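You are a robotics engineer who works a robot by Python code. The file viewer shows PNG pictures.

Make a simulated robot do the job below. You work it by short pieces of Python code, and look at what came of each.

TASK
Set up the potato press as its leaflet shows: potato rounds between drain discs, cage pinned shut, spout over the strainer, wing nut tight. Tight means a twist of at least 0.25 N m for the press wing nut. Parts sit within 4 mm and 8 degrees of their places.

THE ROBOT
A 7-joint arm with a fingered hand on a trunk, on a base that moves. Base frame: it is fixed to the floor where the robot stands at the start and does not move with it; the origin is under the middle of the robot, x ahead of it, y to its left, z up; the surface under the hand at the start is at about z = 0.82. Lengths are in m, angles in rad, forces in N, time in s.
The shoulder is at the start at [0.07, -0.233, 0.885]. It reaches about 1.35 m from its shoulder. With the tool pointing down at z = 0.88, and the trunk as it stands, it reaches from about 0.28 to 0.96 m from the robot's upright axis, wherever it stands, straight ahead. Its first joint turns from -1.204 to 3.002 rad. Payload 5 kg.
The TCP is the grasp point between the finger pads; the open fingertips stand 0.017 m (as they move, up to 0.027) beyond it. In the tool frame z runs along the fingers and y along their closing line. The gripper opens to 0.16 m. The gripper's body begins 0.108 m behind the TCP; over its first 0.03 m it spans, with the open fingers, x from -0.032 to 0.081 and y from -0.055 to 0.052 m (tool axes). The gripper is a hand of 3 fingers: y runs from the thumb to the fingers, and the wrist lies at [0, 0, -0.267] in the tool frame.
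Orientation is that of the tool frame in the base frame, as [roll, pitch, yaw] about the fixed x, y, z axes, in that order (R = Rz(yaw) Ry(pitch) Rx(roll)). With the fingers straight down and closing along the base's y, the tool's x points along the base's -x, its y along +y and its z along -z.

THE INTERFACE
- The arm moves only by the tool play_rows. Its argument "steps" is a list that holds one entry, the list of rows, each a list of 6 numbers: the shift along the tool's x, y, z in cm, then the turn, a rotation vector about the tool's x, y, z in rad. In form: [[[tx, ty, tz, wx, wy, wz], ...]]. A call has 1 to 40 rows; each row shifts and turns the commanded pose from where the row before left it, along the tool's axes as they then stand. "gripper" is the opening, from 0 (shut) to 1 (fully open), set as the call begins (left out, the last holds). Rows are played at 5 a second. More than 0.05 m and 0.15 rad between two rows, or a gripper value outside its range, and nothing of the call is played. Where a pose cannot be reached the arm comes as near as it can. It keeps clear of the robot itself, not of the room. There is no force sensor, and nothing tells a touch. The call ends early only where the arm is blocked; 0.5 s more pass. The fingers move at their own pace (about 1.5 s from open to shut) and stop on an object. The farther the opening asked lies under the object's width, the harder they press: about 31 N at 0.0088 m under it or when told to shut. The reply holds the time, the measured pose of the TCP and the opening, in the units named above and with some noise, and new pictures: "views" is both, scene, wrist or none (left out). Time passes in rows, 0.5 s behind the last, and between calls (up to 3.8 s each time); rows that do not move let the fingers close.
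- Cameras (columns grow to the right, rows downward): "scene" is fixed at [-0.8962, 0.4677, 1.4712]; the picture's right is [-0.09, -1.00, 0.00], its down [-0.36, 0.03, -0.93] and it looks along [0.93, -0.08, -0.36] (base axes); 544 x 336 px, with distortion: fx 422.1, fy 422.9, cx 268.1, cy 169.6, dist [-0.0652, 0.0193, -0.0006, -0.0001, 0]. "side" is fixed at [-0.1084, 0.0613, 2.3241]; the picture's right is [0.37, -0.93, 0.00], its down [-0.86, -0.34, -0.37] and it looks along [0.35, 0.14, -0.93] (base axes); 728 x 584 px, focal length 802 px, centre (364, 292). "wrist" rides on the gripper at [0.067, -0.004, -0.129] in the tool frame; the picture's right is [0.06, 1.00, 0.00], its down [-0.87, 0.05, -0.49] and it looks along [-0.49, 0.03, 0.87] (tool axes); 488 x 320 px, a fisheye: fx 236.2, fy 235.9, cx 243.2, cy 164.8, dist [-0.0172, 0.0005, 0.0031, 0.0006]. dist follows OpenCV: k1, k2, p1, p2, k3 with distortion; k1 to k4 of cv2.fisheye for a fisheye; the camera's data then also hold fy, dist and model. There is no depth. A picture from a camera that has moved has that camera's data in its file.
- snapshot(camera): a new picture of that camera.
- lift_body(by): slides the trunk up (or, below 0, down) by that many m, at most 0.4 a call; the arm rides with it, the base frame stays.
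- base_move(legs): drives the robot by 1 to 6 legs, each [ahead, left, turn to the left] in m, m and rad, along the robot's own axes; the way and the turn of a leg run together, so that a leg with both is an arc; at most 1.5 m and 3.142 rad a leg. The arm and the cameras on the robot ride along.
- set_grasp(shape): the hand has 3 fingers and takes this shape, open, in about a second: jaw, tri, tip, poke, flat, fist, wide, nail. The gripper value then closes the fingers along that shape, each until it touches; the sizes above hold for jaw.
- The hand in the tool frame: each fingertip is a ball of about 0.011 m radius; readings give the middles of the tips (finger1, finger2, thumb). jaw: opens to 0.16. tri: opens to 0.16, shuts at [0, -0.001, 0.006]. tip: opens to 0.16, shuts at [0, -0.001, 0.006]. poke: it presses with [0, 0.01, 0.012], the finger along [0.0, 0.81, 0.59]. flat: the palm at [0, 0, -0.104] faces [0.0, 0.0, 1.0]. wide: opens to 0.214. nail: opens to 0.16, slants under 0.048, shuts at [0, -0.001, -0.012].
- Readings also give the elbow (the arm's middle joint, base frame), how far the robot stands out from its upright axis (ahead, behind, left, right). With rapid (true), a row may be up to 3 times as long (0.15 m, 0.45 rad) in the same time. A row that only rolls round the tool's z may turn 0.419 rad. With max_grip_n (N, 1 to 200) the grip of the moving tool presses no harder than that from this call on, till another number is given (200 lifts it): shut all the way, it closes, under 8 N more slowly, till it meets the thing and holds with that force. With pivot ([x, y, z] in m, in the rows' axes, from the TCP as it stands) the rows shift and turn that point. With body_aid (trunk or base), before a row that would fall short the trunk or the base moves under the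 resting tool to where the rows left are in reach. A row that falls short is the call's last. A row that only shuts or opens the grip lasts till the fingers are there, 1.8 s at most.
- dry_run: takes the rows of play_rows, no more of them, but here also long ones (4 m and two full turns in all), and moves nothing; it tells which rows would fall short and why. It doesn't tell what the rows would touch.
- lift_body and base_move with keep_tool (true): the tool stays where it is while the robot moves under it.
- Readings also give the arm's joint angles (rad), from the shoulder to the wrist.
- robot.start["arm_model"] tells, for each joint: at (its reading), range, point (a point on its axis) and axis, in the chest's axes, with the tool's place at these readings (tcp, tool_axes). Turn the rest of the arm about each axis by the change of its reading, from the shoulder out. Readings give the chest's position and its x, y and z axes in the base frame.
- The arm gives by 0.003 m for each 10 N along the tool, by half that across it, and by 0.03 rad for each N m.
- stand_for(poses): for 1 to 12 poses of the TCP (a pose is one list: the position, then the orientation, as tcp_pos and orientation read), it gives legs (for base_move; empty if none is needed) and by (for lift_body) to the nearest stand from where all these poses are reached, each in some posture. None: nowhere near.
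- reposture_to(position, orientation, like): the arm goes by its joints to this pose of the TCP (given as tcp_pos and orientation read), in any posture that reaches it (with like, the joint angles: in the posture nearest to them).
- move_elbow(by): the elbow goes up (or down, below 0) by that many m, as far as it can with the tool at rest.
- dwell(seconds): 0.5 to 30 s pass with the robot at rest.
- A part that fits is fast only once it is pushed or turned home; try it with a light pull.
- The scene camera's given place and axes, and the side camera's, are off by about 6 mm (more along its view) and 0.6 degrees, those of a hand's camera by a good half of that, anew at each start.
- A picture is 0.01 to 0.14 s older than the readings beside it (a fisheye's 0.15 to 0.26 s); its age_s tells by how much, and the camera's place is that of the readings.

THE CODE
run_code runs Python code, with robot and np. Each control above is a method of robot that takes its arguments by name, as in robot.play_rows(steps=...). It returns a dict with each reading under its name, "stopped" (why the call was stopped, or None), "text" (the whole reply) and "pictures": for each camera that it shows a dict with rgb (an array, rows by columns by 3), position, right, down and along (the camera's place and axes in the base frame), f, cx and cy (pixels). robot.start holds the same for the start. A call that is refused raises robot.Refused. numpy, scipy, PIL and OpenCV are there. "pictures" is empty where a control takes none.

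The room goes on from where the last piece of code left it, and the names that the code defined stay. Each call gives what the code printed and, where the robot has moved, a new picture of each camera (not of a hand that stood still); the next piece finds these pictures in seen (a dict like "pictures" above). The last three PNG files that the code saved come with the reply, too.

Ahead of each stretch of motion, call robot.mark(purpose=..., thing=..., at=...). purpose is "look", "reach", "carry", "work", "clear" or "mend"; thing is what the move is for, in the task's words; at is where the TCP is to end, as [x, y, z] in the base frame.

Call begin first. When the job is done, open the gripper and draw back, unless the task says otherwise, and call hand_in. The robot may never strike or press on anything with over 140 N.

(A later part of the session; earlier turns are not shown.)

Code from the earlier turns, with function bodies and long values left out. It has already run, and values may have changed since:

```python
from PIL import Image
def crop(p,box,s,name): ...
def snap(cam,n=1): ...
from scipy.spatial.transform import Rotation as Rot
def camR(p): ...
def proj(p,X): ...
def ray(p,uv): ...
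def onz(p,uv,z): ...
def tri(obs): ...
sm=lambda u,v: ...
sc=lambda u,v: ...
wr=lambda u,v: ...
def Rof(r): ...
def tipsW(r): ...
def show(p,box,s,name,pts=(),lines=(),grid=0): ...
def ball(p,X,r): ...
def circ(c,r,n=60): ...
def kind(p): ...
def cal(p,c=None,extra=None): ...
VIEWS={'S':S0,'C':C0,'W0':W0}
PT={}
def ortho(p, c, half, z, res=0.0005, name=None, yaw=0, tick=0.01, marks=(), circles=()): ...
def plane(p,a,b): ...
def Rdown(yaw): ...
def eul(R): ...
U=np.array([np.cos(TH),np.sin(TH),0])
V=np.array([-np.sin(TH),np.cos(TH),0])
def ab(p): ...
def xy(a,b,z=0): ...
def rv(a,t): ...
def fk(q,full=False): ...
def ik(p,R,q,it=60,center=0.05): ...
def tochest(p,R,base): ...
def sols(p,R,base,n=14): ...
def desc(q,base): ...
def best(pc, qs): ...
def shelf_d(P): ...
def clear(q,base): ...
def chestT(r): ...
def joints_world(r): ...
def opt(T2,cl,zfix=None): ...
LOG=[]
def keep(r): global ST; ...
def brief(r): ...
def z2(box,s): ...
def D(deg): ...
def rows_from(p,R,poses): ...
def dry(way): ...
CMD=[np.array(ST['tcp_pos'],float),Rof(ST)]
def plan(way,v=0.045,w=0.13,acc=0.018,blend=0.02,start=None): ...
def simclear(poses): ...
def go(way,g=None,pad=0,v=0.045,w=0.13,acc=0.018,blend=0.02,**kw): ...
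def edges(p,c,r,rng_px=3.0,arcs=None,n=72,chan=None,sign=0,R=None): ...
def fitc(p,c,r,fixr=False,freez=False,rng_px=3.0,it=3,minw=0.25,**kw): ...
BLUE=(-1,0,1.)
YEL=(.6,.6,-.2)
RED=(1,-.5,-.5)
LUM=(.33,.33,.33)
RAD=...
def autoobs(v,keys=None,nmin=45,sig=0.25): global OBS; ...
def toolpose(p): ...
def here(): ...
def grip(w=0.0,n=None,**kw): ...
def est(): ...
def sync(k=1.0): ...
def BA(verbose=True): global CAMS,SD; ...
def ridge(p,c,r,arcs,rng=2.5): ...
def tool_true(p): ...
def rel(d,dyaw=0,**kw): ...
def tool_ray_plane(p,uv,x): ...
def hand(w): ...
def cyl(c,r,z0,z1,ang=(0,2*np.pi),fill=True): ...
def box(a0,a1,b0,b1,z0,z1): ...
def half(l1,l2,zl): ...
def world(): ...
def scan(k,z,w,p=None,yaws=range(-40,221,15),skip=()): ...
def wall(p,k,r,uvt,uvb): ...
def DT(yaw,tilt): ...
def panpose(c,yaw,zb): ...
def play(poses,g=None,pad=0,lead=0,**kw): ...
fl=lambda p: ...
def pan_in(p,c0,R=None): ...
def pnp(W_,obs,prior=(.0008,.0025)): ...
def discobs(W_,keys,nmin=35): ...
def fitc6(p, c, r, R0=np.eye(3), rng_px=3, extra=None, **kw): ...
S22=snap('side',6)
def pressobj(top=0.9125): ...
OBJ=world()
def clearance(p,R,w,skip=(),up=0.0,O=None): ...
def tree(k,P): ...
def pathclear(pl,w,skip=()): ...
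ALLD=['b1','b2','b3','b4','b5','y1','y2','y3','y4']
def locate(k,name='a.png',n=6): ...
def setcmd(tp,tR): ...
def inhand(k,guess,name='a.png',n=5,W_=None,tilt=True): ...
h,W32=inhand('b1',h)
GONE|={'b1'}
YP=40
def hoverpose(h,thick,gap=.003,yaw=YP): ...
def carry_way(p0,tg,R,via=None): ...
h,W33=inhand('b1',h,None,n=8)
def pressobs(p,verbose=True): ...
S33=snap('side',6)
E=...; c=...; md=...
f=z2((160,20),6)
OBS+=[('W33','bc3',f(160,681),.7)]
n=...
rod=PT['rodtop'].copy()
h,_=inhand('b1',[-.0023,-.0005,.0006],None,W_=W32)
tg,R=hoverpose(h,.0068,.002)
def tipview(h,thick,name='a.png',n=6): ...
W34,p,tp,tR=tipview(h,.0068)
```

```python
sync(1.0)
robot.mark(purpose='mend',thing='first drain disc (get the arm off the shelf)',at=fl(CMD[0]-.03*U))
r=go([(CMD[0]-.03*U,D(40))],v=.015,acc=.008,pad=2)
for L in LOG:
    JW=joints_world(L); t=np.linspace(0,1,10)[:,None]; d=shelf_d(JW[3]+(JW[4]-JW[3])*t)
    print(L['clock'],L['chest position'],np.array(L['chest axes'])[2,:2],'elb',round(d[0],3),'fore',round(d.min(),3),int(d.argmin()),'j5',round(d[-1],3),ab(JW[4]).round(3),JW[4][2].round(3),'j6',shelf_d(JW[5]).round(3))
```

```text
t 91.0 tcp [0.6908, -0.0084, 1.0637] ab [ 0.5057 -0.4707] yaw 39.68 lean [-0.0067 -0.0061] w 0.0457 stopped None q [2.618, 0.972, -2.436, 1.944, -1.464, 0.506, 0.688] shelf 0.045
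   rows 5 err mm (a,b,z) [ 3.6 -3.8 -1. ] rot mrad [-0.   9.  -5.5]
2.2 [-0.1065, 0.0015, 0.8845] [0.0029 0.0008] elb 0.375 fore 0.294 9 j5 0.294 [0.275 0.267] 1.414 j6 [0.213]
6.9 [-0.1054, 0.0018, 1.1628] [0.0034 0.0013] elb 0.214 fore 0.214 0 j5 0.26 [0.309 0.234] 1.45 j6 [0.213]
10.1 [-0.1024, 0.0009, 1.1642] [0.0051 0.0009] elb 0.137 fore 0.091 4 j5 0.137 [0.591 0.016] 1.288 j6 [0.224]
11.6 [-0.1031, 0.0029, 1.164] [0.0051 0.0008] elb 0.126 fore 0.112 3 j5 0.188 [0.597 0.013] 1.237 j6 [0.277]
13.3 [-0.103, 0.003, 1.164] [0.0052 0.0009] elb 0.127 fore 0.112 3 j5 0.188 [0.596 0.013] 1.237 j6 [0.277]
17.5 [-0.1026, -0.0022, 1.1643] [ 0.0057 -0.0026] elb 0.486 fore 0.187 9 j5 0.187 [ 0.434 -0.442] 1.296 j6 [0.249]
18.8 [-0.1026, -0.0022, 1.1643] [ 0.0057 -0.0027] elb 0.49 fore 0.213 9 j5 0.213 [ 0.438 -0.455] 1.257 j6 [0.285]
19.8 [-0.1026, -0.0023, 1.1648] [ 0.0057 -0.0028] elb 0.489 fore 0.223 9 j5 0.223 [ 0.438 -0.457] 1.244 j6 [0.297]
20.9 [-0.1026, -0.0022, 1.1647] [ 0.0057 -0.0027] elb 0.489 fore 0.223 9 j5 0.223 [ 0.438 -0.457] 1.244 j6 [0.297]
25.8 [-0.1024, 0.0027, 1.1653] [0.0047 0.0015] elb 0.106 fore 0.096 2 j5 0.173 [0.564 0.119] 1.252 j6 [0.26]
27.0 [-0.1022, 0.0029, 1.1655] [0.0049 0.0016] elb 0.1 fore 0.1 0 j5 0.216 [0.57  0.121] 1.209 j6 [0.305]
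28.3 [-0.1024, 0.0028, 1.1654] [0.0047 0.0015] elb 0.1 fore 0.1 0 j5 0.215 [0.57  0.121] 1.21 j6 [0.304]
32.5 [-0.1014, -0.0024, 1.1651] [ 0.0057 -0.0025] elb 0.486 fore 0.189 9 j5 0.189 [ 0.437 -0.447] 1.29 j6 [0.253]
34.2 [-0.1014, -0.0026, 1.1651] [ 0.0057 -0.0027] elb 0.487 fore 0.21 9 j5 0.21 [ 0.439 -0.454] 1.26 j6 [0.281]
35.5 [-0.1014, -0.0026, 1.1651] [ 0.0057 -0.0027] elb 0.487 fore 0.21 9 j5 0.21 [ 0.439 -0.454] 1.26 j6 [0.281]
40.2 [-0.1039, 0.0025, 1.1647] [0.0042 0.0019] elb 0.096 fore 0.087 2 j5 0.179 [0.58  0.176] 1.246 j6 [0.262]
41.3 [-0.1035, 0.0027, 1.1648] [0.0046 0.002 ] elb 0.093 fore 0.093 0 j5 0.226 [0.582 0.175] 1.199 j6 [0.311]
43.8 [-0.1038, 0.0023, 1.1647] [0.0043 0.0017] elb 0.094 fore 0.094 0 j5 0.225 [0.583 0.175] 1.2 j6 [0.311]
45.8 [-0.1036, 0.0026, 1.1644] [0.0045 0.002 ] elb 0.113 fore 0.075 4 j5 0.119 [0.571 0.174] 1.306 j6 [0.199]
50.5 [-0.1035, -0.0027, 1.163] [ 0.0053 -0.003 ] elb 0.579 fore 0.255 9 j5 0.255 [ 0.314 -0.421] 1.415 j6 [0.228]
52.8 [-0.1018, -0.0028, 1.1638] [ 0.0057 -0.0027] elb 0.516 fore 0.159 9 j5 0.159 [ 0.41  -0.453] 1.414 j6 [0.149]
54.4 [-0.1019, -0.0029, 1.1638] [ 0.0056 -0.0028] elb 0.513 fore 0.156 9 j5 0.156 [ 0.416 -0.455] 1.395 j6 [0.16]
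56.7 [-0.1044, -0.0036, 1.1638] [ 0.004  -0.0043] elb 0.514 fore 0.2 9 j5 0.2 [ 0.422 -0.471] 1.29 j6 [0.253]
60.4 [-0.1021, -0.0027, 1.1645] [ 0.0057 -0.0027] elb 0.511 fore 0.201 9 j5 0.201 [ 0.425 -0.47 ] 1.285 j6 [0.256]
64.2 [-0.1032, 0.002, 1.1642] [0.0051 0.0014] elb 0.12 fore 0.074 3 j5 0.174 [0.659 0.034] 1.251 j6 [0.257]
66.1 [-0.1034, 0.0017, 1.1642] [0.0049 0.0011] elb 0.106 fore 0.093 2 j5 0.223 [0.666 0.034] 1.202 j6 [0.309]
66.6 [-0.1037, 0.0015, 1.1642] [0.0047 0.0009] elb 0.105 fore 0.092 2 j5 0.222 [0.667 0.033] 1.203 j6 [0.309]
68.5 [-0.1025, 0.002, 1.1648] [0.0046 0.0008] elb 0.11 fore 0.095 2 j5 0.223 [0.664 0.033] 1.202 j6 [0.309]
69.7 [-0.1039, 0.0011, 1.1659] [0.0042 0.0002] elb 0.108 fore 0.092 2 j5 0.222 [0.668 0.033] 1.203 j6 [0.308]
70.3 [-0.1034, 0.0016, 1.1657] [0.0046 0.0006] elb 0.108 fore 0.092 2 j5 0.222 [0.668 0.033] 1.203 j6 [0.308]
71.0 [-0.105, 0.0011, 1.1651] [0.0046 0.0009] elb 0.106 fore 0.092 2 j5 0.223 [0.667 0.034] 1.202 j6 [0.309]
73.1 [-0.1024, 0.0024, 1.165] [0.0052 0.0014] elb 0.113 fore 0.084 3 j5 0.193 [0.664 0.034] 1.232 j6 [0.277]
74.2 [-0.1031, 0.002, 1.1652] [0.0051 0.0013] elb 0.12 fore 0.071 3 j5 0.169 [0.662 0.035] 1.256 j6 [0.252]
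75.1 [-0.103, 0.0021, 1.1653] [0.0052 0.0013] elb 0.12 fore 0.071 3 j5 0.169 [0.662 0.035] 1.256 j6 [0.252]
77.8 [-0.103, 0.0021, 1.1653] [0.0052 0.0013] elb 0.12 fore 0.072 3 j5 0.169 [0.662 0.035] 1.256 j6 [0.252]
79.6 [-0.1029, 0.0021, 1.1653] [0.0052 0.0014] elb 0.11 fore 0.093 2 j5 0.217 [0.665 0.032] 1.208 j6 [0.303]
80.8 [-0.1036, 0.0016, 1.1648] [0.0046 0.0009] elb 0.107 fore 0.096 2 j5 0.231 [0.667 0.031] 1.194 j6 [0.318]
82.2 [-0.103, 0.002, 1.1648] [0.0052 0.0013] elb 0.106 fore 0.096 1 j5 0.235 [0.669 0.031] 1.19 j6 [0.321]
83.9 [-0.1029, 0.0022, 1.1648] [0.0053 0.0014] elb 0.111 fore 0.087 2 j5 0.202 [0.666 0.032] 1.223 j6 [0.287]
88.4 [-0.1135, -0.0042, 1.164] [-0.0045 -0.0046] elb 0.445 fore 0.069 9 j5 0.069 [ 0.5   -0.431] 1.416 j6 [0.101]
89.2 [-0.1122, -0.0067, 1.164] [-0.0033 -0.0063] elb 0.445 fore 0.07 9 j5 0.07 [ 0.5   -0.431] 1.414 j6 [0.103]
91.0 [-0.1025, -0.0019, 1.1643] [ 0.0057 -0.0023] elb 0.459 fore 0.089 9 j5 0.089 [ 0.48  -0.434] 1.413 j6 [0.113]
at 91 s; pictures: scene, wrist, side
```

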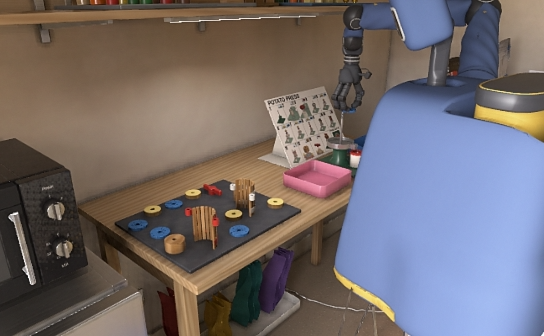

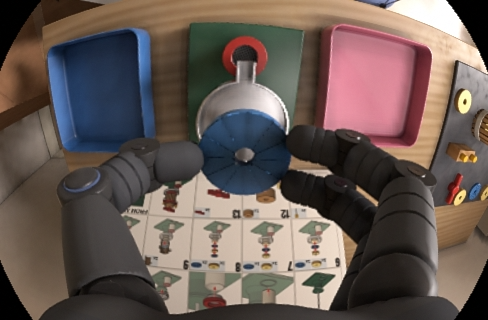

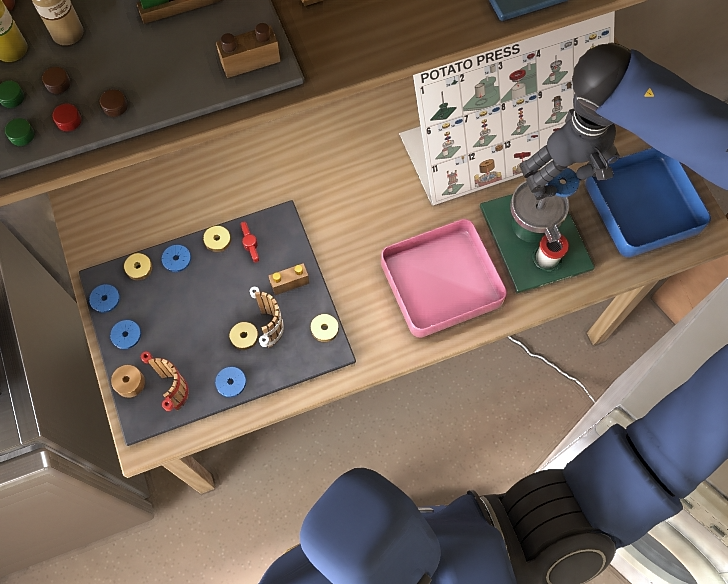

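```python
def armclear(Wd):
    t=np.linspace(0,1,14)[:,None]; return min((shelf_d(Wd[3]+(Wd[4]-Wd[3])*t)-0.069).min(),shelf_d(Wd[5])[0]-.069)
def simclear(poses):
    c,Rc=chestT(ST); q=np.array(ST['joint angles']); out=[]
    p0,R0=fk(q); off=np.array(ST['tcp_pos'])-(c+Rc@p0)
    for p,R in poses:
        q,e=ik(Rc.T@(p-off-c),Rc.T@R,q,it=8,center=0.0); _,_,J=fk(q,True); out.append(armclear([c+Rc@j[0]+off for j in J]))
    return np.array(out).round(3),q
def brief(r):
    R=Rof(r); cl=armclear(joints_world(r))
    print('t',r['clock'],'tcp',r['tcp_pos'],'ab',ab(r['tcp_pos']),'yaw',round(np.degrees(np.arctan2(-R[1,0],-R[0,0])),2),'lean',R[:2,2].round(4),'w',r['width'],'stopped',r['stopped'],'q',r['joint angles'],'shelf',round(cl,3),'chest tilt',r['chest axes'][2][:2])
W35=snap('wrist',6); p=pnp(W35,[(PT[k],uv,s) for k,uv,s in pressobs(cal(W35))]); tp,tR=tool_true(p); print(tp,ST['tcp_pos'])
setcmd(tp,tR)
def hoverpose(h,thick,gap=.003,yaw=YP,tilt=4):
    R=DT(yaw,tilt); return rod+[0,0,gap]-R@(h+[0,0,thick]),R
tg,R=hoverpose(h,.0068,.0025); print(tg)
pl=plan([(tg+[0,0,.005]-.004*U,R),(tg,R)],v=.012,acc=.005,blend=.002); print(simclear(pl))
dn=plan([(tg-[0,0,.02],R),(rod+[0,0,-.04]-D(YP)@h,D(YP)),(np.r_[(rod-D(YP)@h)[:2],.948],D(YP))],v=.015,start=pl[-1]); print(simclear(pl+dn))
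```

```text
pan [0.7131 0.0123 0.9246] 0.32 33
str [ 0.6519 -0.0415  0.893 ] 0.2 60
pnp [-0.3  0.9  0.1 -2.4 -0.7  0.3] [[-0.1, 0.1], [0.1, -0.0]]
[ 0.6904 -0.0079  1.0645] [0.6908, -0.0084, 1.0637]
[0.7117 0.0099 1.0587]
(array([0.021, 0.021, 0.021, 0.018]), array([ 2.5994,  0.9803, -2.4238,  1.9367, -1.4035,  0.4453,  0.7051]))
(array([0.021, 0.021, 0.021, 0.018, 0.021, 0.02 , 0.018, 0.022, 0.032, 0.043, 0.054, 0.066]), array([ 2.4451,  0.9827, -2.4634,  1.9506, -1.3028,  0.3632,  0.7386]))
at 91 s; pictures: none, as the robot has not moved
```

```python
robot.mark(purpose='carry',thing='first drain disc',at=[.712,.010,.948])
r=play(pl,pad=3)
def tipview(h,thick,name='a.png',n=6):
    W_=snap('wrist',n); p=pnp(W_,[(PT[k],uv,s) for k,uv,s in pressobs(cal(W_),False)]); tp,tR=tool_true(p)
    top=tp+tR@h; bot=tp+tR@(h+[0,0,thick]); print('tcp',tp,'hole-rod mm (a,b,z of underside)',(1000*np.r_[ab(bot-rod),bot[2]-rod[2]]).round(1))
    uv=proj(p,top)[0].astype(int); ideal=np.r_[bot[:2],rod[2]]
    a=show(W_,(uv[0]-20,uv[1]-22,uv[0]+20,uv[1]+18),16,None,proj(p,[ideal]),[proj(p,circ(ideal,.0035)),proj(p,circ(ideal-[0,0,.0015],.005))],grid=5)
    b=show(W_,(uv[0]-20,uv[1]-22,uv[0]+20,uv[1]+18),16,None,proj(p,[rod,top]),grid=5)
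    im=Image.new('RGB',(1280,640)); im.paste(a,(0,0)); im.paste(b,(640,0)); im.save(name); print('ideal tip px',proj(p,ideal)[0],'map tip px',proj(p,rod)[0])
    return W_,p,tp,tR
W36,p,tp,tR=tipview(h,.0068)
```

```text
t 92.5 tcp [0.7108, 0.0094, 1.057] ab [ 0.5325 -0.471 ] yaw 39.91 lean [0.0487 0.0415] w 0.0457 stopped None q [2.594, 0.984, -2.417, 1.937, -1.412, 0.443, 0.703] shelf 0.018 chest tilt [0.0057, -0.0024]
   rows 7 err mm (a,b,z) [-1.   0.3 -1.7] rot mrad [ 0.8  5.8 -1.5]
pnp [ 0.1  0.5  0.1 -1.2  0.1  0.7] [[-0.1, 0.1], [0.2, -0.0]]
tcp [0.7115 0.009  1.0587] hole-rod mm (a,b,z of underside) [-0.8 -0.5  2.5]
ideal tip px [243.9495 150.3392] map tip px [244.6956 151.4771]
at 93 s; pictures: scene, wrist, side, a.png
```

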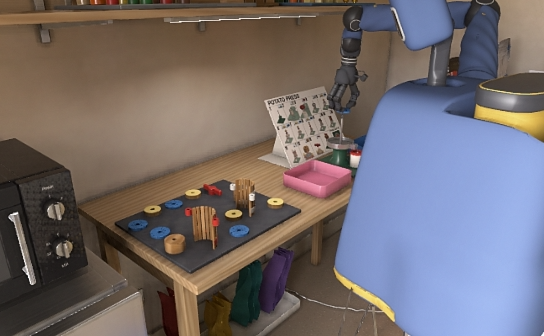

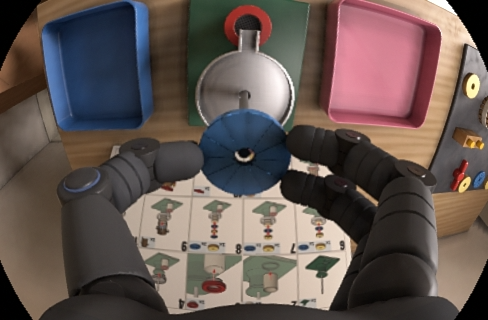

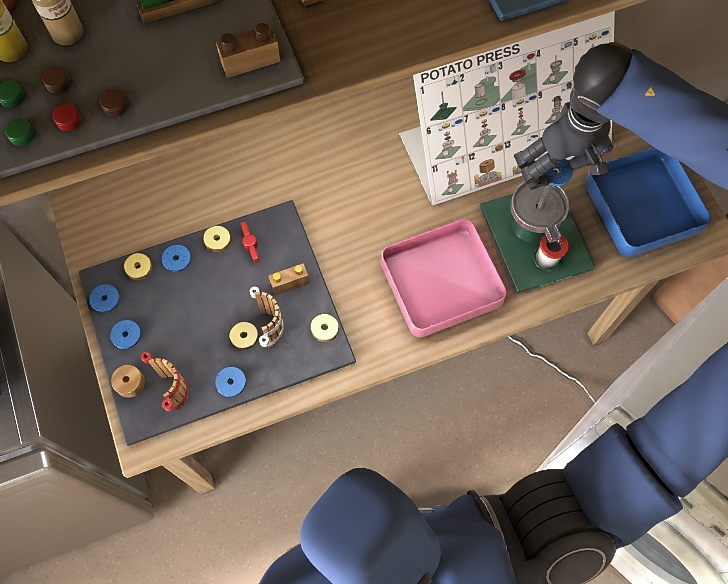

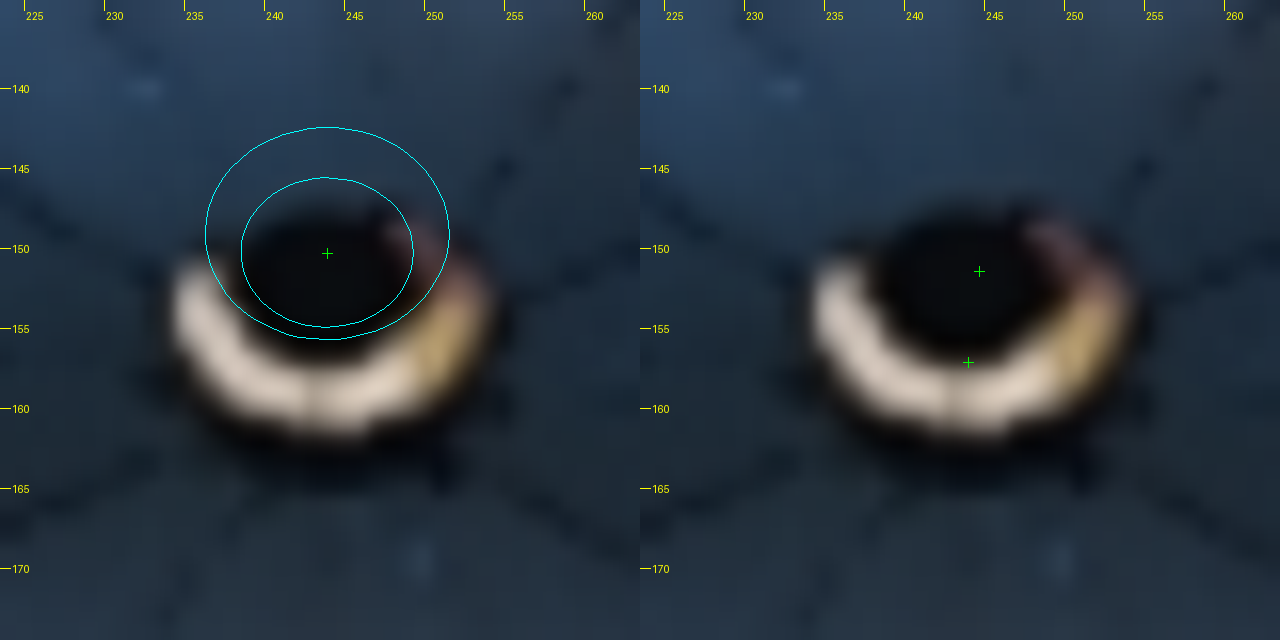

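```python
def slide_pose(h,thick,zb,tilt,off=np.zeros(3),yaw=YP):
    R=DT(yaw,tilt); return np.r_[rod[:2],zb]+off-R@(h+[0,0,thick]),R
off=.0007*U
zb=rod[2]
way=[slide_pose(h,.0068,zb,4,off),slide_pose(h,.0068,zb-.02,4,off),slide_pose(h,.0068,zb-.055,0,off)]
pl=plan(way[:2],v=.007,acc=.003,blend=.001); pl+=plan(way[2:],v=.014,acc=.008,start=pl[-1]); print(simclear(pl)[0])
r=play(pl,pad=2); print(r['fingertips'])
W37=snap('wrist',5); p=pnp(W37,[(PT[k],uv,s) for k,uv,s in pressobs(cal(W37),False)]); tp,tR=tool_true(p); print(tp, 1000*ab(tp+tR@h-rod))
show(W37,(190,100,300,240),7,'a.png',proj(p,[rod]),[proj(p,circ(rod,.0035))],grid=10)
```

```text
[0.017 0.018 0.02  0.022 0.022 0.021 0.02  0.022 0.023]
t 94.8 tcp [0.7137, 0.0116, 0.9985] ab [ 0.5361 -0.4713] yaw 39.85 lean [-0.0046  0.0008] w 0.0457 stopped None q [2.508, 0.963, -2.452, 1.925, -1.36, 0.429, 0.712] shelf 0.024 chest tilt [0.0059, -0.0023]
   rows 11 err mm (a,b,z) [ 1.4 -0.  -2.9] rot mrad [ 3.7  2.9 -2.5]
[[0.0149, 0.0317, -0.0108], [-0.0148, 0.0332, -0.0113], [-0.0001, -0.0359, -0.0125]]
pnp [-0.1  0.5  0.3 -1.4 -0.3 -0.1] [[-0.0, 0.1]]
[0.7136 0.0116 0.9994] [2.0324 0.043 ]
at 95 s; pictures: scene, wrist, side, a.png
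```

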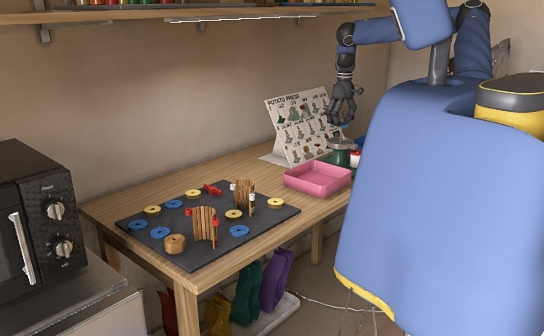

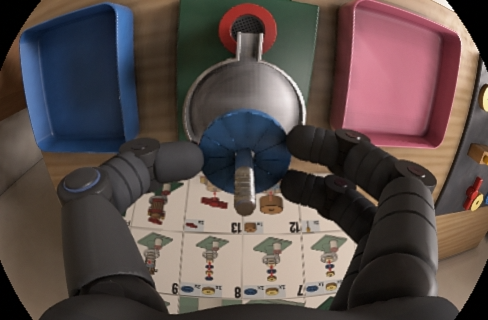

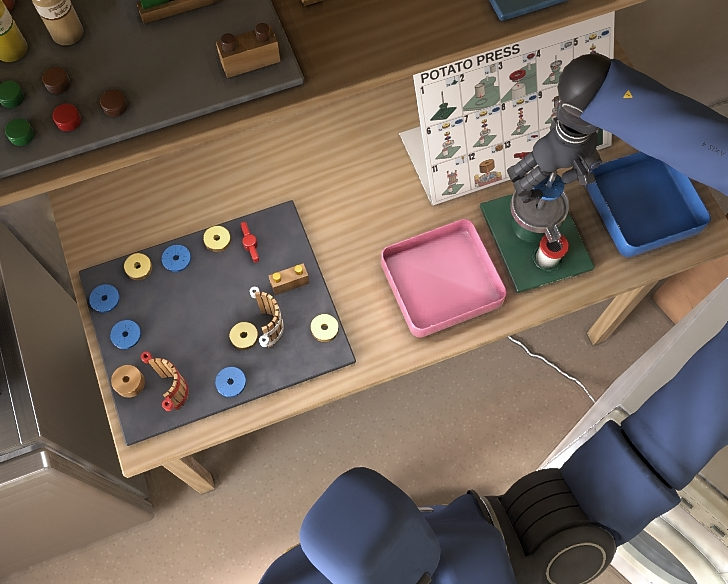

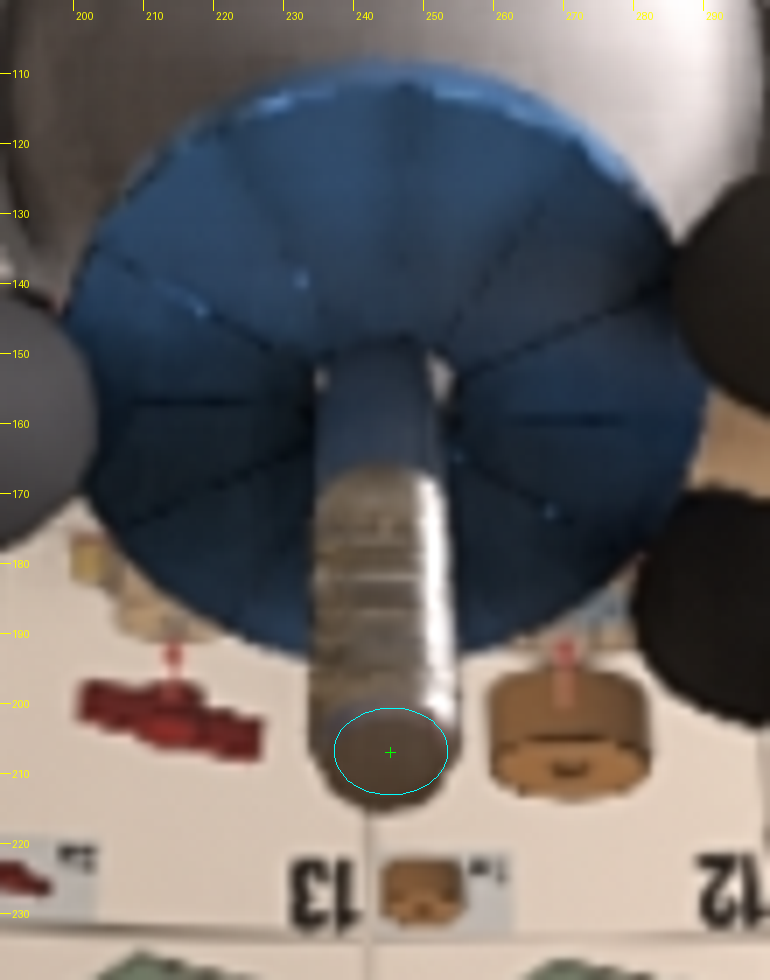

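```python
r=go([(CMD[0]-.0013*U+.0003*V+[0,0,-.0505],CMD[1])],v=.016,acc=.006,pad=1); print(r['fingertips'])
robot.mark(purpose='clear',thing='first drain disc',at=fl(CMD[0]-.06*U+[0,0,.02]))
r=play([],g=.062,pad=3); print(r['fingertips'])
W38=snap('wrist',5); p=pnp(W38,[(PT[k],uv,s) for k,uv,s in pressobs(cal(W38),False)]); tp,tR=tool_true(p); print(tp)
c,rr,md,n,E=fitc(p,np.r_[rod[:2],.919],.0289,chan=BLUE,rng_px=5,freez=True); print(c,md,n)
show(W38,(150,40,340,240),5,'a.png',E[::2],grid=10)
```

```text
t 96.4 tcp [0.7122, 0.0093, 0.9483] ab [ 0.5334 -0.472 ] yaw 39.85 lean [-0.0024  0.0013] w 0.0457 stopped None q [2.452, 0.983, -2.471, 1.951, -1.3, 0.367, 0.738] shelf 0.066 chest tilt [0.0059, -0.0022]
   rows 6 err mm (a,b,z) [ 0.  -1.  -2.6] rot mrad [ 2.6  0.9 -2.5]
[[0.0149, 0.0317, -0.0108], [-0.0148, 0.0332, -0.0113], [-0.0001, -0.0359, -0.0125]]
t 98.2 tcp [0.7123, 0.0093, 0.9483] ab [ 0.5335 -0.472 ] yaw 39.85 lean [-0.0024  0.0013] w 0.0618 stopped None q [2.452, 0.983, -2.471, 1.951, -1.3, 0.367, 0.738] shelf 0.066 chest tilt [0.0059, -0.0022]
   rows 3 err mm (a,b,z) [ 0.1 -1.1 -2.6] rot mrad [ 2.6  0.9 -2.5]
[[0.0148, 0.0422, -0.0009], [-0.0158, 0.0426, -0.0006], [-0.0001, -0.0433, -0.0026]]
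Traceback (most recent call last):
  File "code79", line 5, in <module>
    W38=snap('wrist',5); p=pnp(W38,[(PT[k],uv,s) for k,uv,s in pressobs(cal(W38),False)]); tp,tR=tool_true(p); print(tp)
                           ~~~^^^^^^^^^^^^^^^^^^^^^^^^^^^^^^^^^^^^^^^^^^^^^^^^^^^^^^^^^^^
  File "code45", line 5, in pnp
    s=least_squares(f,np.zeros(6),x_scale=.002,loss='soft_l1',f_scale=1.5); p=cal(W_,extra=s.x)
  File "code45", line 4, in f
    p=cal(W_,extra=x); return np.r_[np.concatenate([(proj(p,X)[0]-uv)/s for X,uv,s in obs]),x[:3]/prior[0],x[3:]/prior[1]]
                                    ~~~~~~~~~~~~~~^^^^^^^^^^^^^^^^^^^^^^^^^^^^^^^^^^^^^^^^^
ValueError: need at least one array to concatenate
at 98 s; pictures: scene, wrist, side
```

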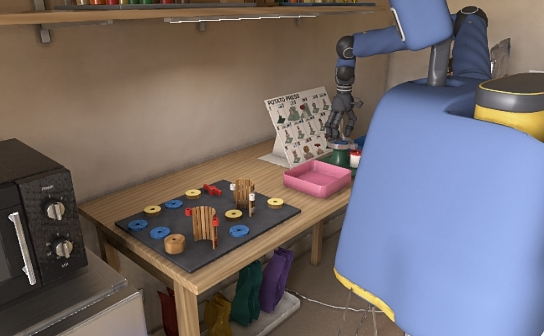

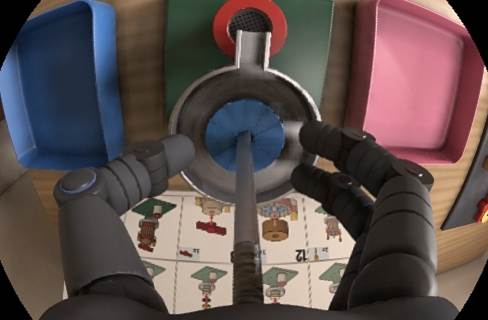

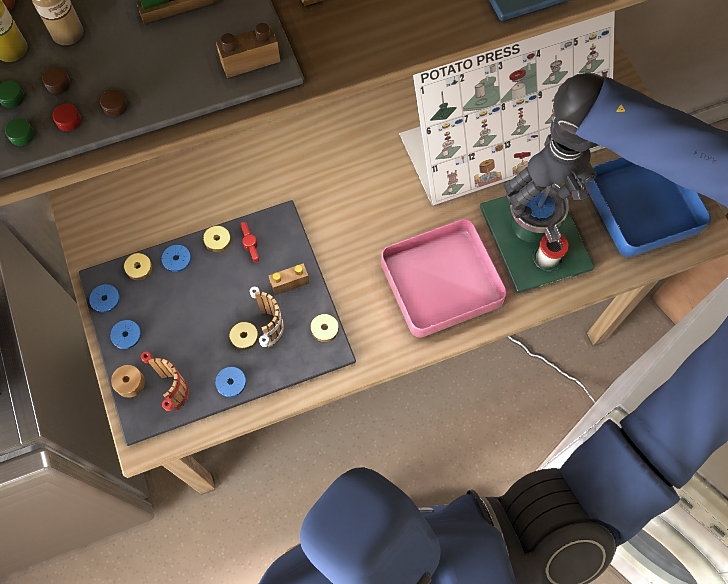

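```python
_pnp=pnp
def pnp(W_,obs,prior=(.0008,.0025)):
    return _pnp(W_,obs,prior) if len(obs) else cal(W_)
def seatcheck(k,z,name='a.png'):
    W_=snap('wrist',5); p=cal(W_); r0,ch=RAD[k]
    c,rr,md,n,E=fitc(p,np.r_[rod[:2],z],r0,chan=ch,rng_px=5,freez=True); print('seated at',c,'expected z',z,round(md,2),n)
    show(W_,(150,40,340,240),4,name,E[::2],grid=10); return W_
W38=seatcheck('b1',.919)
def hand(w,shape=None):
    shape=shape or ST['shape']
    I=lambda a:np.interp(w,[0,.039,.07,.16],a)/1000
    J=lambda a:np.interp(w,[0,.046,.058,.066,.075,.16],a)/1000
    out=[]
    def chain(P):
        P=np.array(P)
        for i in range(len(P)-1):
            for t in np.linspace(0,1,6): out.append(P[i]+(P[i+1]-P[i])*t)
    if shape=='nail':
        for x in(.015,-.015): chain([[x,.04,-.11,.016],[x,J([45,63,64,64,64,68]),-.058,.0165],[x,J([33,55,59,59,61,84]),-.019,.0135],[x,J([11,32.5,39.5,41,47,90]),J([-12,-11,-4,0,6,6]),.012]])
        chain([[0,-.04,-.11,.017],[0,-J([60,74,74,71,70,69]),-.058,.018],[0,-J([35,58,58,53,54,87]),-.022,.014],[0,-J([12,36,41,44,49,90]),J([-12,-11,-5,1,5,5]),.012]])
    else:
        for x in(.015,-.015): chain([[x,.04,-.11,.016],[x,I([43,55,63,68]),-.057,.0165],[x,I([23,43,59,84]),-.015,.0135],[x,I([11,29.5,45,90.5]),.006,.012]])
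        chain([[0,-.04,-.11,.017],[0,-I([50,62,70,69]),-.056,.018],[0,-I([24,40,52,87]),-.019,.014],[0,-I([12,31,47,92]),.005,.012]])
    for x in(-.016,0,.018):
        for y in np.linspace(-.038,.036,5): out.append([x,y,-.121,.017])
    for x in(.04,.055,.068): out.append([x,-.004,-.126,.016])
    return np.array(out)
scan('y1',.84,.058,yaws=range(50,171,15))
sync(.7)
def exit_way(): 
    p=CMD[0]; z=max(p[2]+.012,.965)
    return [(np.r_[(p-.025*U)[:2],p[2]+.007],CMD[1]),(xy(.468,-.465,z),D(YP+2)),(xy(.46,-.33,z),D(YP+12))]
y=PT['y1']
way=exit_way()+[(xy(.47,-.07,.93),D(88)),(np.r_[y[:2],.885],D(95))]
pl=plan(way,acc=.012,blend=.008); print(len(pl),simclear(pl)[0].min(),pathclear(pl,.062))
```

```text
seated at [0.7131 0.0109 0.9212] expected z 0.919 0.22 61
y1 50:0white 65:12white 80:28white 95:42white 110:28holder 125:18holder 140:17holder 155:21holder 170:11white
15 0.067 [(0.0057, 'rod'), (0.0097, 'rod'), (0.0242, 'panP'), (0.0285, 'panP'), (0.0313, 'panP'), (0.0503, 'panP'), (0.0774, 'panP'), (0.075, 'pink'), (0.069, 'pink'), (0.063, 'pink'), (0.0595, 'pink'), (0.0633, 'pink'), (0.0494, 'y1'), (0.0378, 'y1'), (0.0338, 'y1')]
at 98 s; pictures: a.png
```

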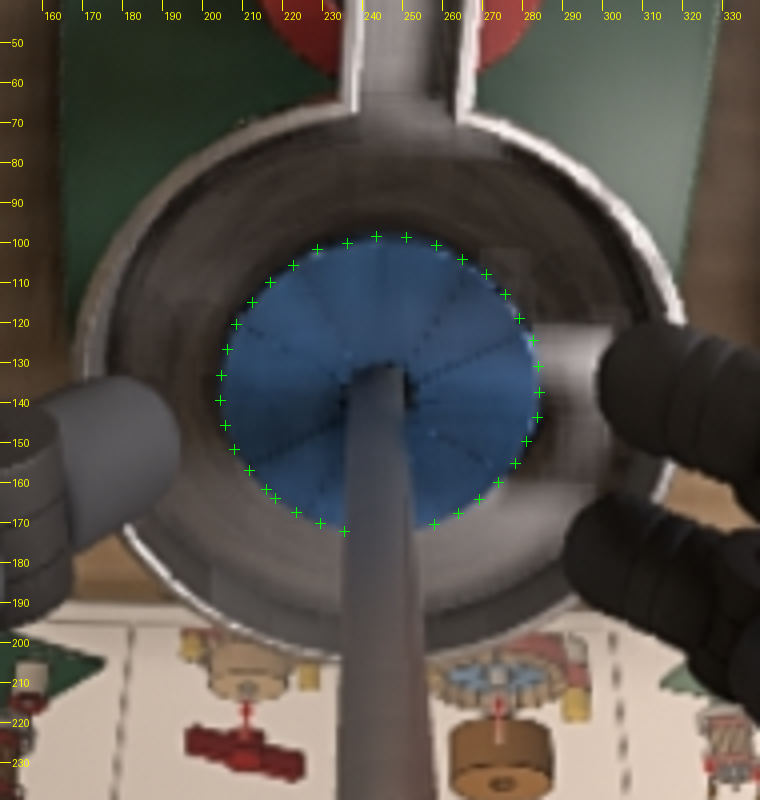

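```python
robot.mark(purpose='reach',thing='first potato round',at=[float(y[0]),float(y[1]),.84])
r=play(pl,g=.058,pad=3)
W39,p,tp,tR,c=locate('y1'); print(ST['fingertips'])
```

```text
t 102.5 tcp [0.3443, 0.3198, 0.8839] ab [0.4699 0.0052] yaw 94.97 lean [ 0.0002 -0.009 ] w 0.0574 stopped None q [2.152, 0.332, -2.053, 2.234, -1.033, 0.274, 0.812] shelf 0.084 chest tilt [0.0048, 0.0004]
   rows 18 err mm (a,b,z) [-2.   0.1 -1.1] rot mrad [-6.8  5.9 -0.5]
y1 shift from map mm [-1.   0.5] 0.3 60
pnp [-0.7 -0.5 -0.1  0.8 -1.1 -0.1] [[-0.1, -0.0]]
  fit [0.3459 0.3211 0.8435] r 26.69 0.27 57 freez [0.3459 0.3209 0.8441] tcp [0.3449 0.3195 0.8848] read [0.3443, 0.3198, 0.8839] in tool [-0.0019 -0.0011  0.0413]
[[0.0149, 0.039, -0.004], [-0.0149, 0.0389, -0.003], [-0.0003, -0.041, -0.006]]
at 102 s; pictures: scene, wrist, side, a.png
```

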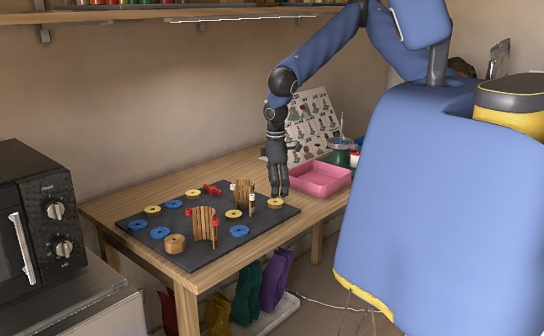

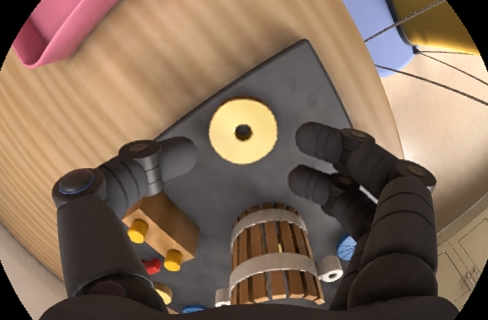

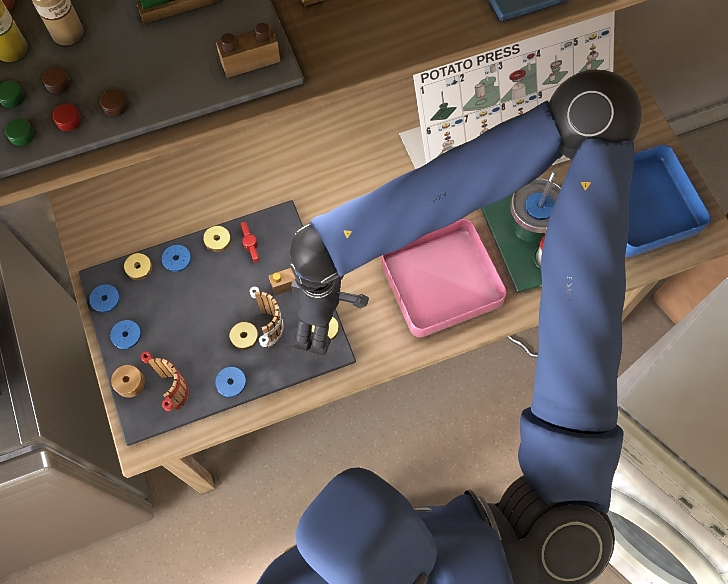

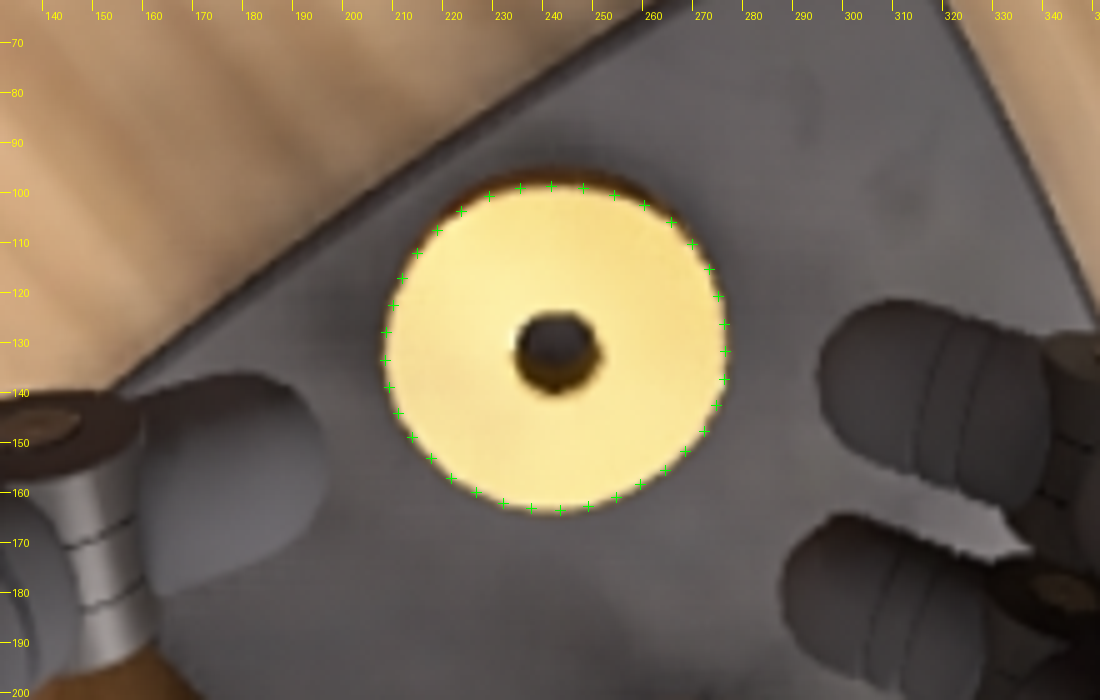

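```python
THK={'b':.0068,'y':.013}
def pick(k,c,tp,tR,yaw,zfin,force=8,lift=.035,oy=.0012):
    setcmd(tp,tR); R=D(yaw); P=np.r_[c[:2],0]-R@np.array([0,oy,0]); P[2]=.8385
    r=go([(P+[0,0,.012],R),(P,R)],v=.016,acc=.005,blend=.002,pad=1); print(r['fingertips'])
    r=play([(np.r_[P[:2],zfin],R)],g=0,pad=4,max_grip_n=force); print(r['fingertips'])
    h,W_=inhand(k,[-.001,0,zfin+.0008-PT[k][2]],None); return h,W_
def holefit(W_,k,h):
    p=cal(W_); tp,tR=toolpose(p); c,rr,md,n,E=fitc(p,tp+tR@h,.006 if k[0]=='b' else .0068,chan=BLUE if k[0]=='b' else YEL,sign=1,rng_px=4,n=48)
    hh=tR.T@(c-tp); print('  hole in tool mm',(1000*hh).round(1),'r',round(rr*1000,2),round(md,2),n); return hh,E
h,W40=pick('y1',c,tp,tR,95,.837)
robot.mark(purpose='carry',thing='first potato round',at=[.712,.010,.948])
r=go([(CMD[0]+[0,0,.03],CMD[1])],v=.01,acc=.004,pad=1); print(r['fingertips'])
h,W41=inhand('y1',h,None); hh,E=holefit(W41,'y1',h); show(W41,(165,85,335,225),6,'a.png',E[::2],grid=10)
```

```text
t 104.2 tcp [0.3472, 0.323, 0.84] ab [0.4742 0.0056] yaw 94.92 lean [0.0014 0.0021] w 0.0572 stopped None q [2.087, 0.314, -2.091, 2.225, -1.012, 0.185, 0.806] shelf 0.069 chest tilt [0.0046, 0.0002]
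   rows 7 err mm (a,b,z) [1.3 1.2 1.5] rot mrad [ 0.6 -2.5 -1.5]
[[0.0149, 0.039, -0.004], [-0.0149, 0.0389, -0.003], [0.0007, -0.04, -0.0058]]
t 105.7 tcp [0.3485, 0.3221, 0.8367] ab [0.4745 0.0041] yaw 94.92 lean [-0.0025 -0.0012] w 0.0461 stopped None q [2.082, 0.314, -2.094, 2.224, -1.011, 0.183, 0.803] shelf 0.066 chest tilt [0.0049, 0.0005]
   rows 5 err mm (a,b,z) [ 1.7 -0.3 -0.3] rot mrad [ 0.8  2.7 -1.5]
[[0.0145, 0.0322, -0.0121], [-0.0153, 0.0325, -0.0119], [-0.0009, -0.0362, -0.0114]]
  in tool mm [-0.7  1.1 -4.3] tilt(tool) [0.095 0.126] 0.35 52 world [0.3483 0.3225 0.8407]
t 107.3 tcp [0.3446, 0.3218, 0.8652] ab [0.4714 0.0065] yaw 94.92 lean [-0.0025 -0.0012] w 0.0461 stopped None q [2.119, 0.328, -2.063, 2.232, -1.028, 0.232, 0.81] shelf 0.078 chest tilt [0.0049, 0.0005]
   rows 6 err mm (a,b,z) [-1.4  2.1 -1.8] rot mrad [ 0.8  2.7 -1.5]
[[0.0145, 0.0322, -0.0121], [-0.0147, 0.0309, -0.0129], [-0.0009, -0.0362, -0.0114]]
  in tool mm [-0.8  0.2 -4.7] tilt(tool) [0.089 0.115] 0.24 49 world [0.3455 0.3222 0.8702]
  hole in tool mm [-1.  -0.2 -4.7] r 6.74 0.19 38
at 107 s; pictures: scene, wrist, side, a.png
```

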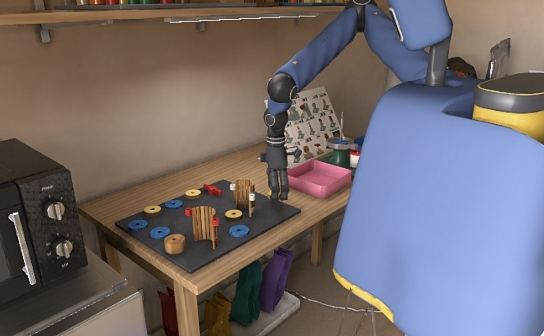

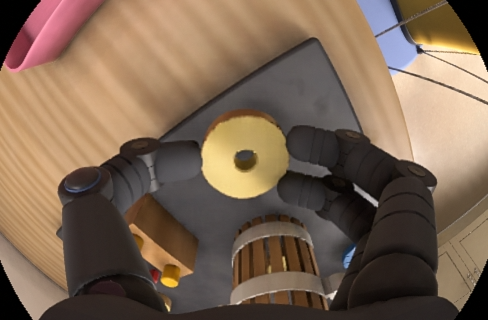

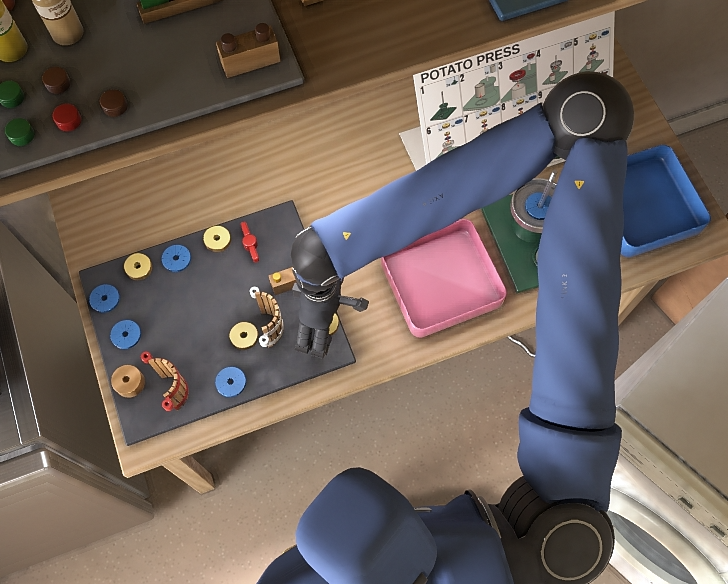

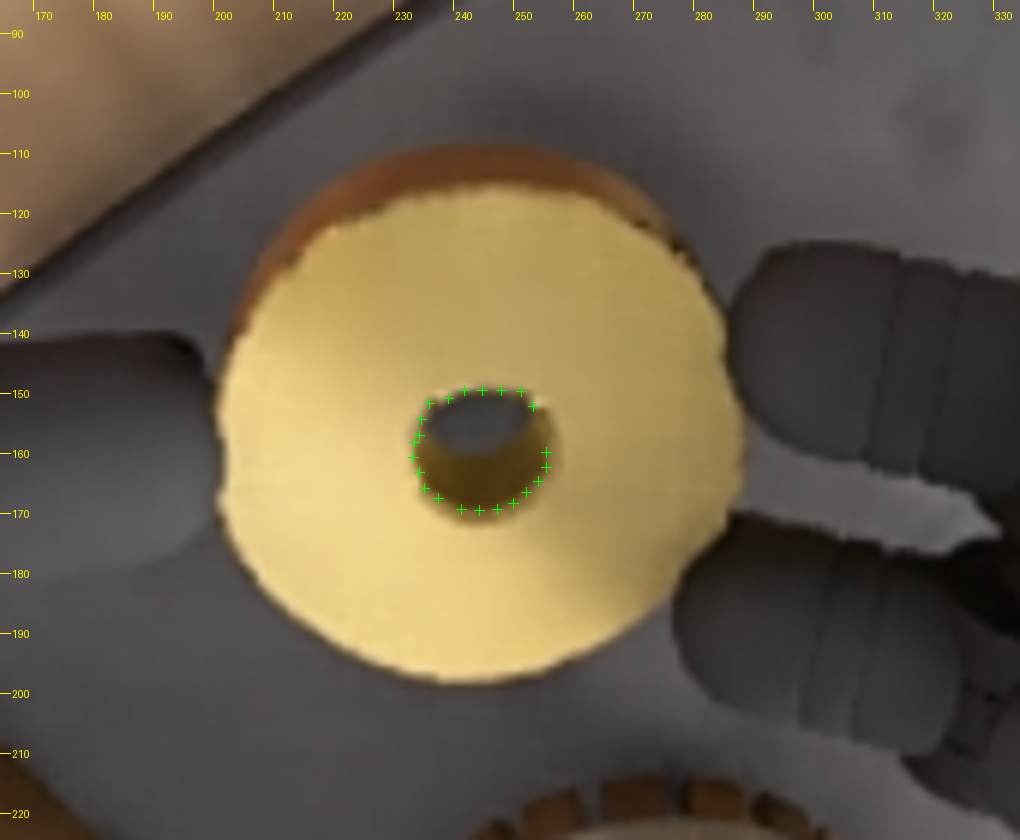

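```python
import inspect
GONE.add('y1')
print(h,hh,CMD)
```

```text
[-0.0008  0.0002 -0.0047] [-0.001  -0.0002 -0.0047] [array([0.347 , 0.3212, 0.867 ]), array([[ 0.0872, -0.9962,  0.    ],
       [-0.9962, -0.0872, -0.    ],
       [ 0.    ,  0.    , -1.    ]])]
at 107 s; pictures: none, as the robot has not moved
```

```python
print(OBJ.keys() if isinstance(OBJ,dict) else type(OBJ), THK, ALLD)
hy=np.array([-.001,-.0001,-.0058])
tg,Rh=hoverpose(hy,.013,.003); print(tg,ab(tg))
way=carry_way(CMD[0],tg,Rh,[(xy(.475,.14,.91),D(90)),(xy(.47,-.05,.98),D(75))])
pl=plan(way); print(len(pl)); print(simclear(pl)); print(pathclear(pl,.046))
```

```text
dict_keys(['b1', 'b2', 'b3', 'b4', 'b5', 'y1', 'y2', 'y3', 'y4', 'str', 'str2', 'pan', 'block', 'white', 'red', 'holder', 'pin1', 'pin2', 'nut', 'rod', 'panP', 'strP', 'leaf', 'leafbase', 'pink']) {'b': 0.0068, 'y': 0.013} ['b1', 'b2', 'b3', 'b4', 'b5', 'y1', 'y2', 'y3', 'y4']
[0.7129 0.0105 1.0587] [ 0.5347 -0.4716]
19
(array([0.075, 0.068, 0.061, 0.064, 0.076, 0.088, 0.096, 0.098, 0.092, 0.086, 0.08 , 0.074, 0.067, 0.061, 0.054, 0.048, 0.042, 0.025, 0.014]), array([ 2.5436,  1.0143, -2.3362,  1.9205, -1.4646,  0.4209,  0.6829]))
[(0.032, 'white'), (0.008, 'white'), (-0.0113, 'white'), (-0.0126, 'white'), (-0.0084, 'white'), (0.011, 'white'), (0.0382, 'white'), (0.0709, 'white'), (0.1053, 'white'), (0.1274, 'pink'), (0.1368, 'pink'), (0.148, 'pink'), (0.131, 'rod'), (0.0973, 'rod'), (0.0672, 'rod'), (0.0383, 'rod'), (0.0235, 'rod'), (0.0182, 'rod'), (0.0214, 'rod')]
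at 107 s; pictures: none, as the robot has not moved
```

```python
print(ab(CMD[0]))
way=carry_way(CMD[0],tg,Rh,[(xy(.473,-.02,.915),D(92))])
pl=plan(way); print(len(pl)); print(simclear(pl)); print(pathclear(pl,.046))
for p_,R_ in pl: print(ab(p_),round(p_[2],4))
```

```text
[0.4729 0.0044]
14
(array([0.086, 0.097, 0.105, 0.104, 0.095, 0.086, 0.077, 0.069, 0.061, 0.054, 0.049, 0.042, 0.025, 0.014]), array([ 2.5501,  1.0111, -2.3464,  1.9212, -1.4582,  0.4236,  0.6838]))
[(0.046, 'white'), (0.0538, 'white'), (0.0736, 'white'), (0.0856, 'pink'), (0.09, 'pink'), (0.107, 'pink'), (0.1249, 'pink'), (0.1246, 'rod'), (0.0936, 'rod'), (0.0669, 'rod'), (0.0383, 'rod'), (0.0235, 'rod'), (0.0182, 'rod'), (0.0214, 'rod')]
[ 0.4729 -0.0037] 0.8825
[ 0.4733 -0.0237] 0.9111
[ 0.4746 -0.0611] 0.9333
[ 0.4761 -0.101 ] 0.9512
[ 0.4777 -0.1409] 0.9691
[ 0.4792 -0.1809] 0.987
[ 0.4808 -0.2208] 1.0048
[ 0.4823 -0.2607] 1.0227
[ 0.484  -0.3007] 1.0404
[ 0.4884 -0.342 ] 1.0539
[ 0.4976 -0.3844] 1.0593
[ 0.509  -0.4265] 1.0633
[ 0.525  -0.4574] 1.0631
[ 0.5347 -0.4716] 1.0597
at 107 s; pictures: none, as the robot has not moved
```

```python
robot.mark(purpose='carry',thing='first potato round',at=[float(x) for x in np.r_[rod[:2],.95]])
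r=play(pl,pad=3)
W_,p,tp,tR=tipview(hy,.013)
show(W_,(120,40,370,260),4,'b.png',grid=10)
```

```text
t 111.5 tcp [0.7136, 0.0108, 1.0571] ab [ 0.5355 -0.4718] yaw 40.08 lean [0.0516 0.0442] w 0.0463 stopped None q [2.548, 1.005, -2.353, 1.929, -1.447, 0.422, 0.696] shelf 0.014 chest tilt [0.0058, -0.0023]
   rows 17 err mm (a,b,z) [ 0.7 -0.2 -2.6] rot mrad [0.7 1.8 1.5]
pnp [-0.   0.6  0.2 -1.7 -0.2  0.9] [[-0.2, 0.1], [0.2, 0.1]]
tcp [0.7148 0.0119 1.0566] hole-rod mm (a,b,z of underside) [ 2.4 -0.2  0.9]
ideal tip px [244.5716 150.2523] map tip px [244.9841 147.0079]
at 112 s; pictures: scene, wrist, side, a.png, b.png
```

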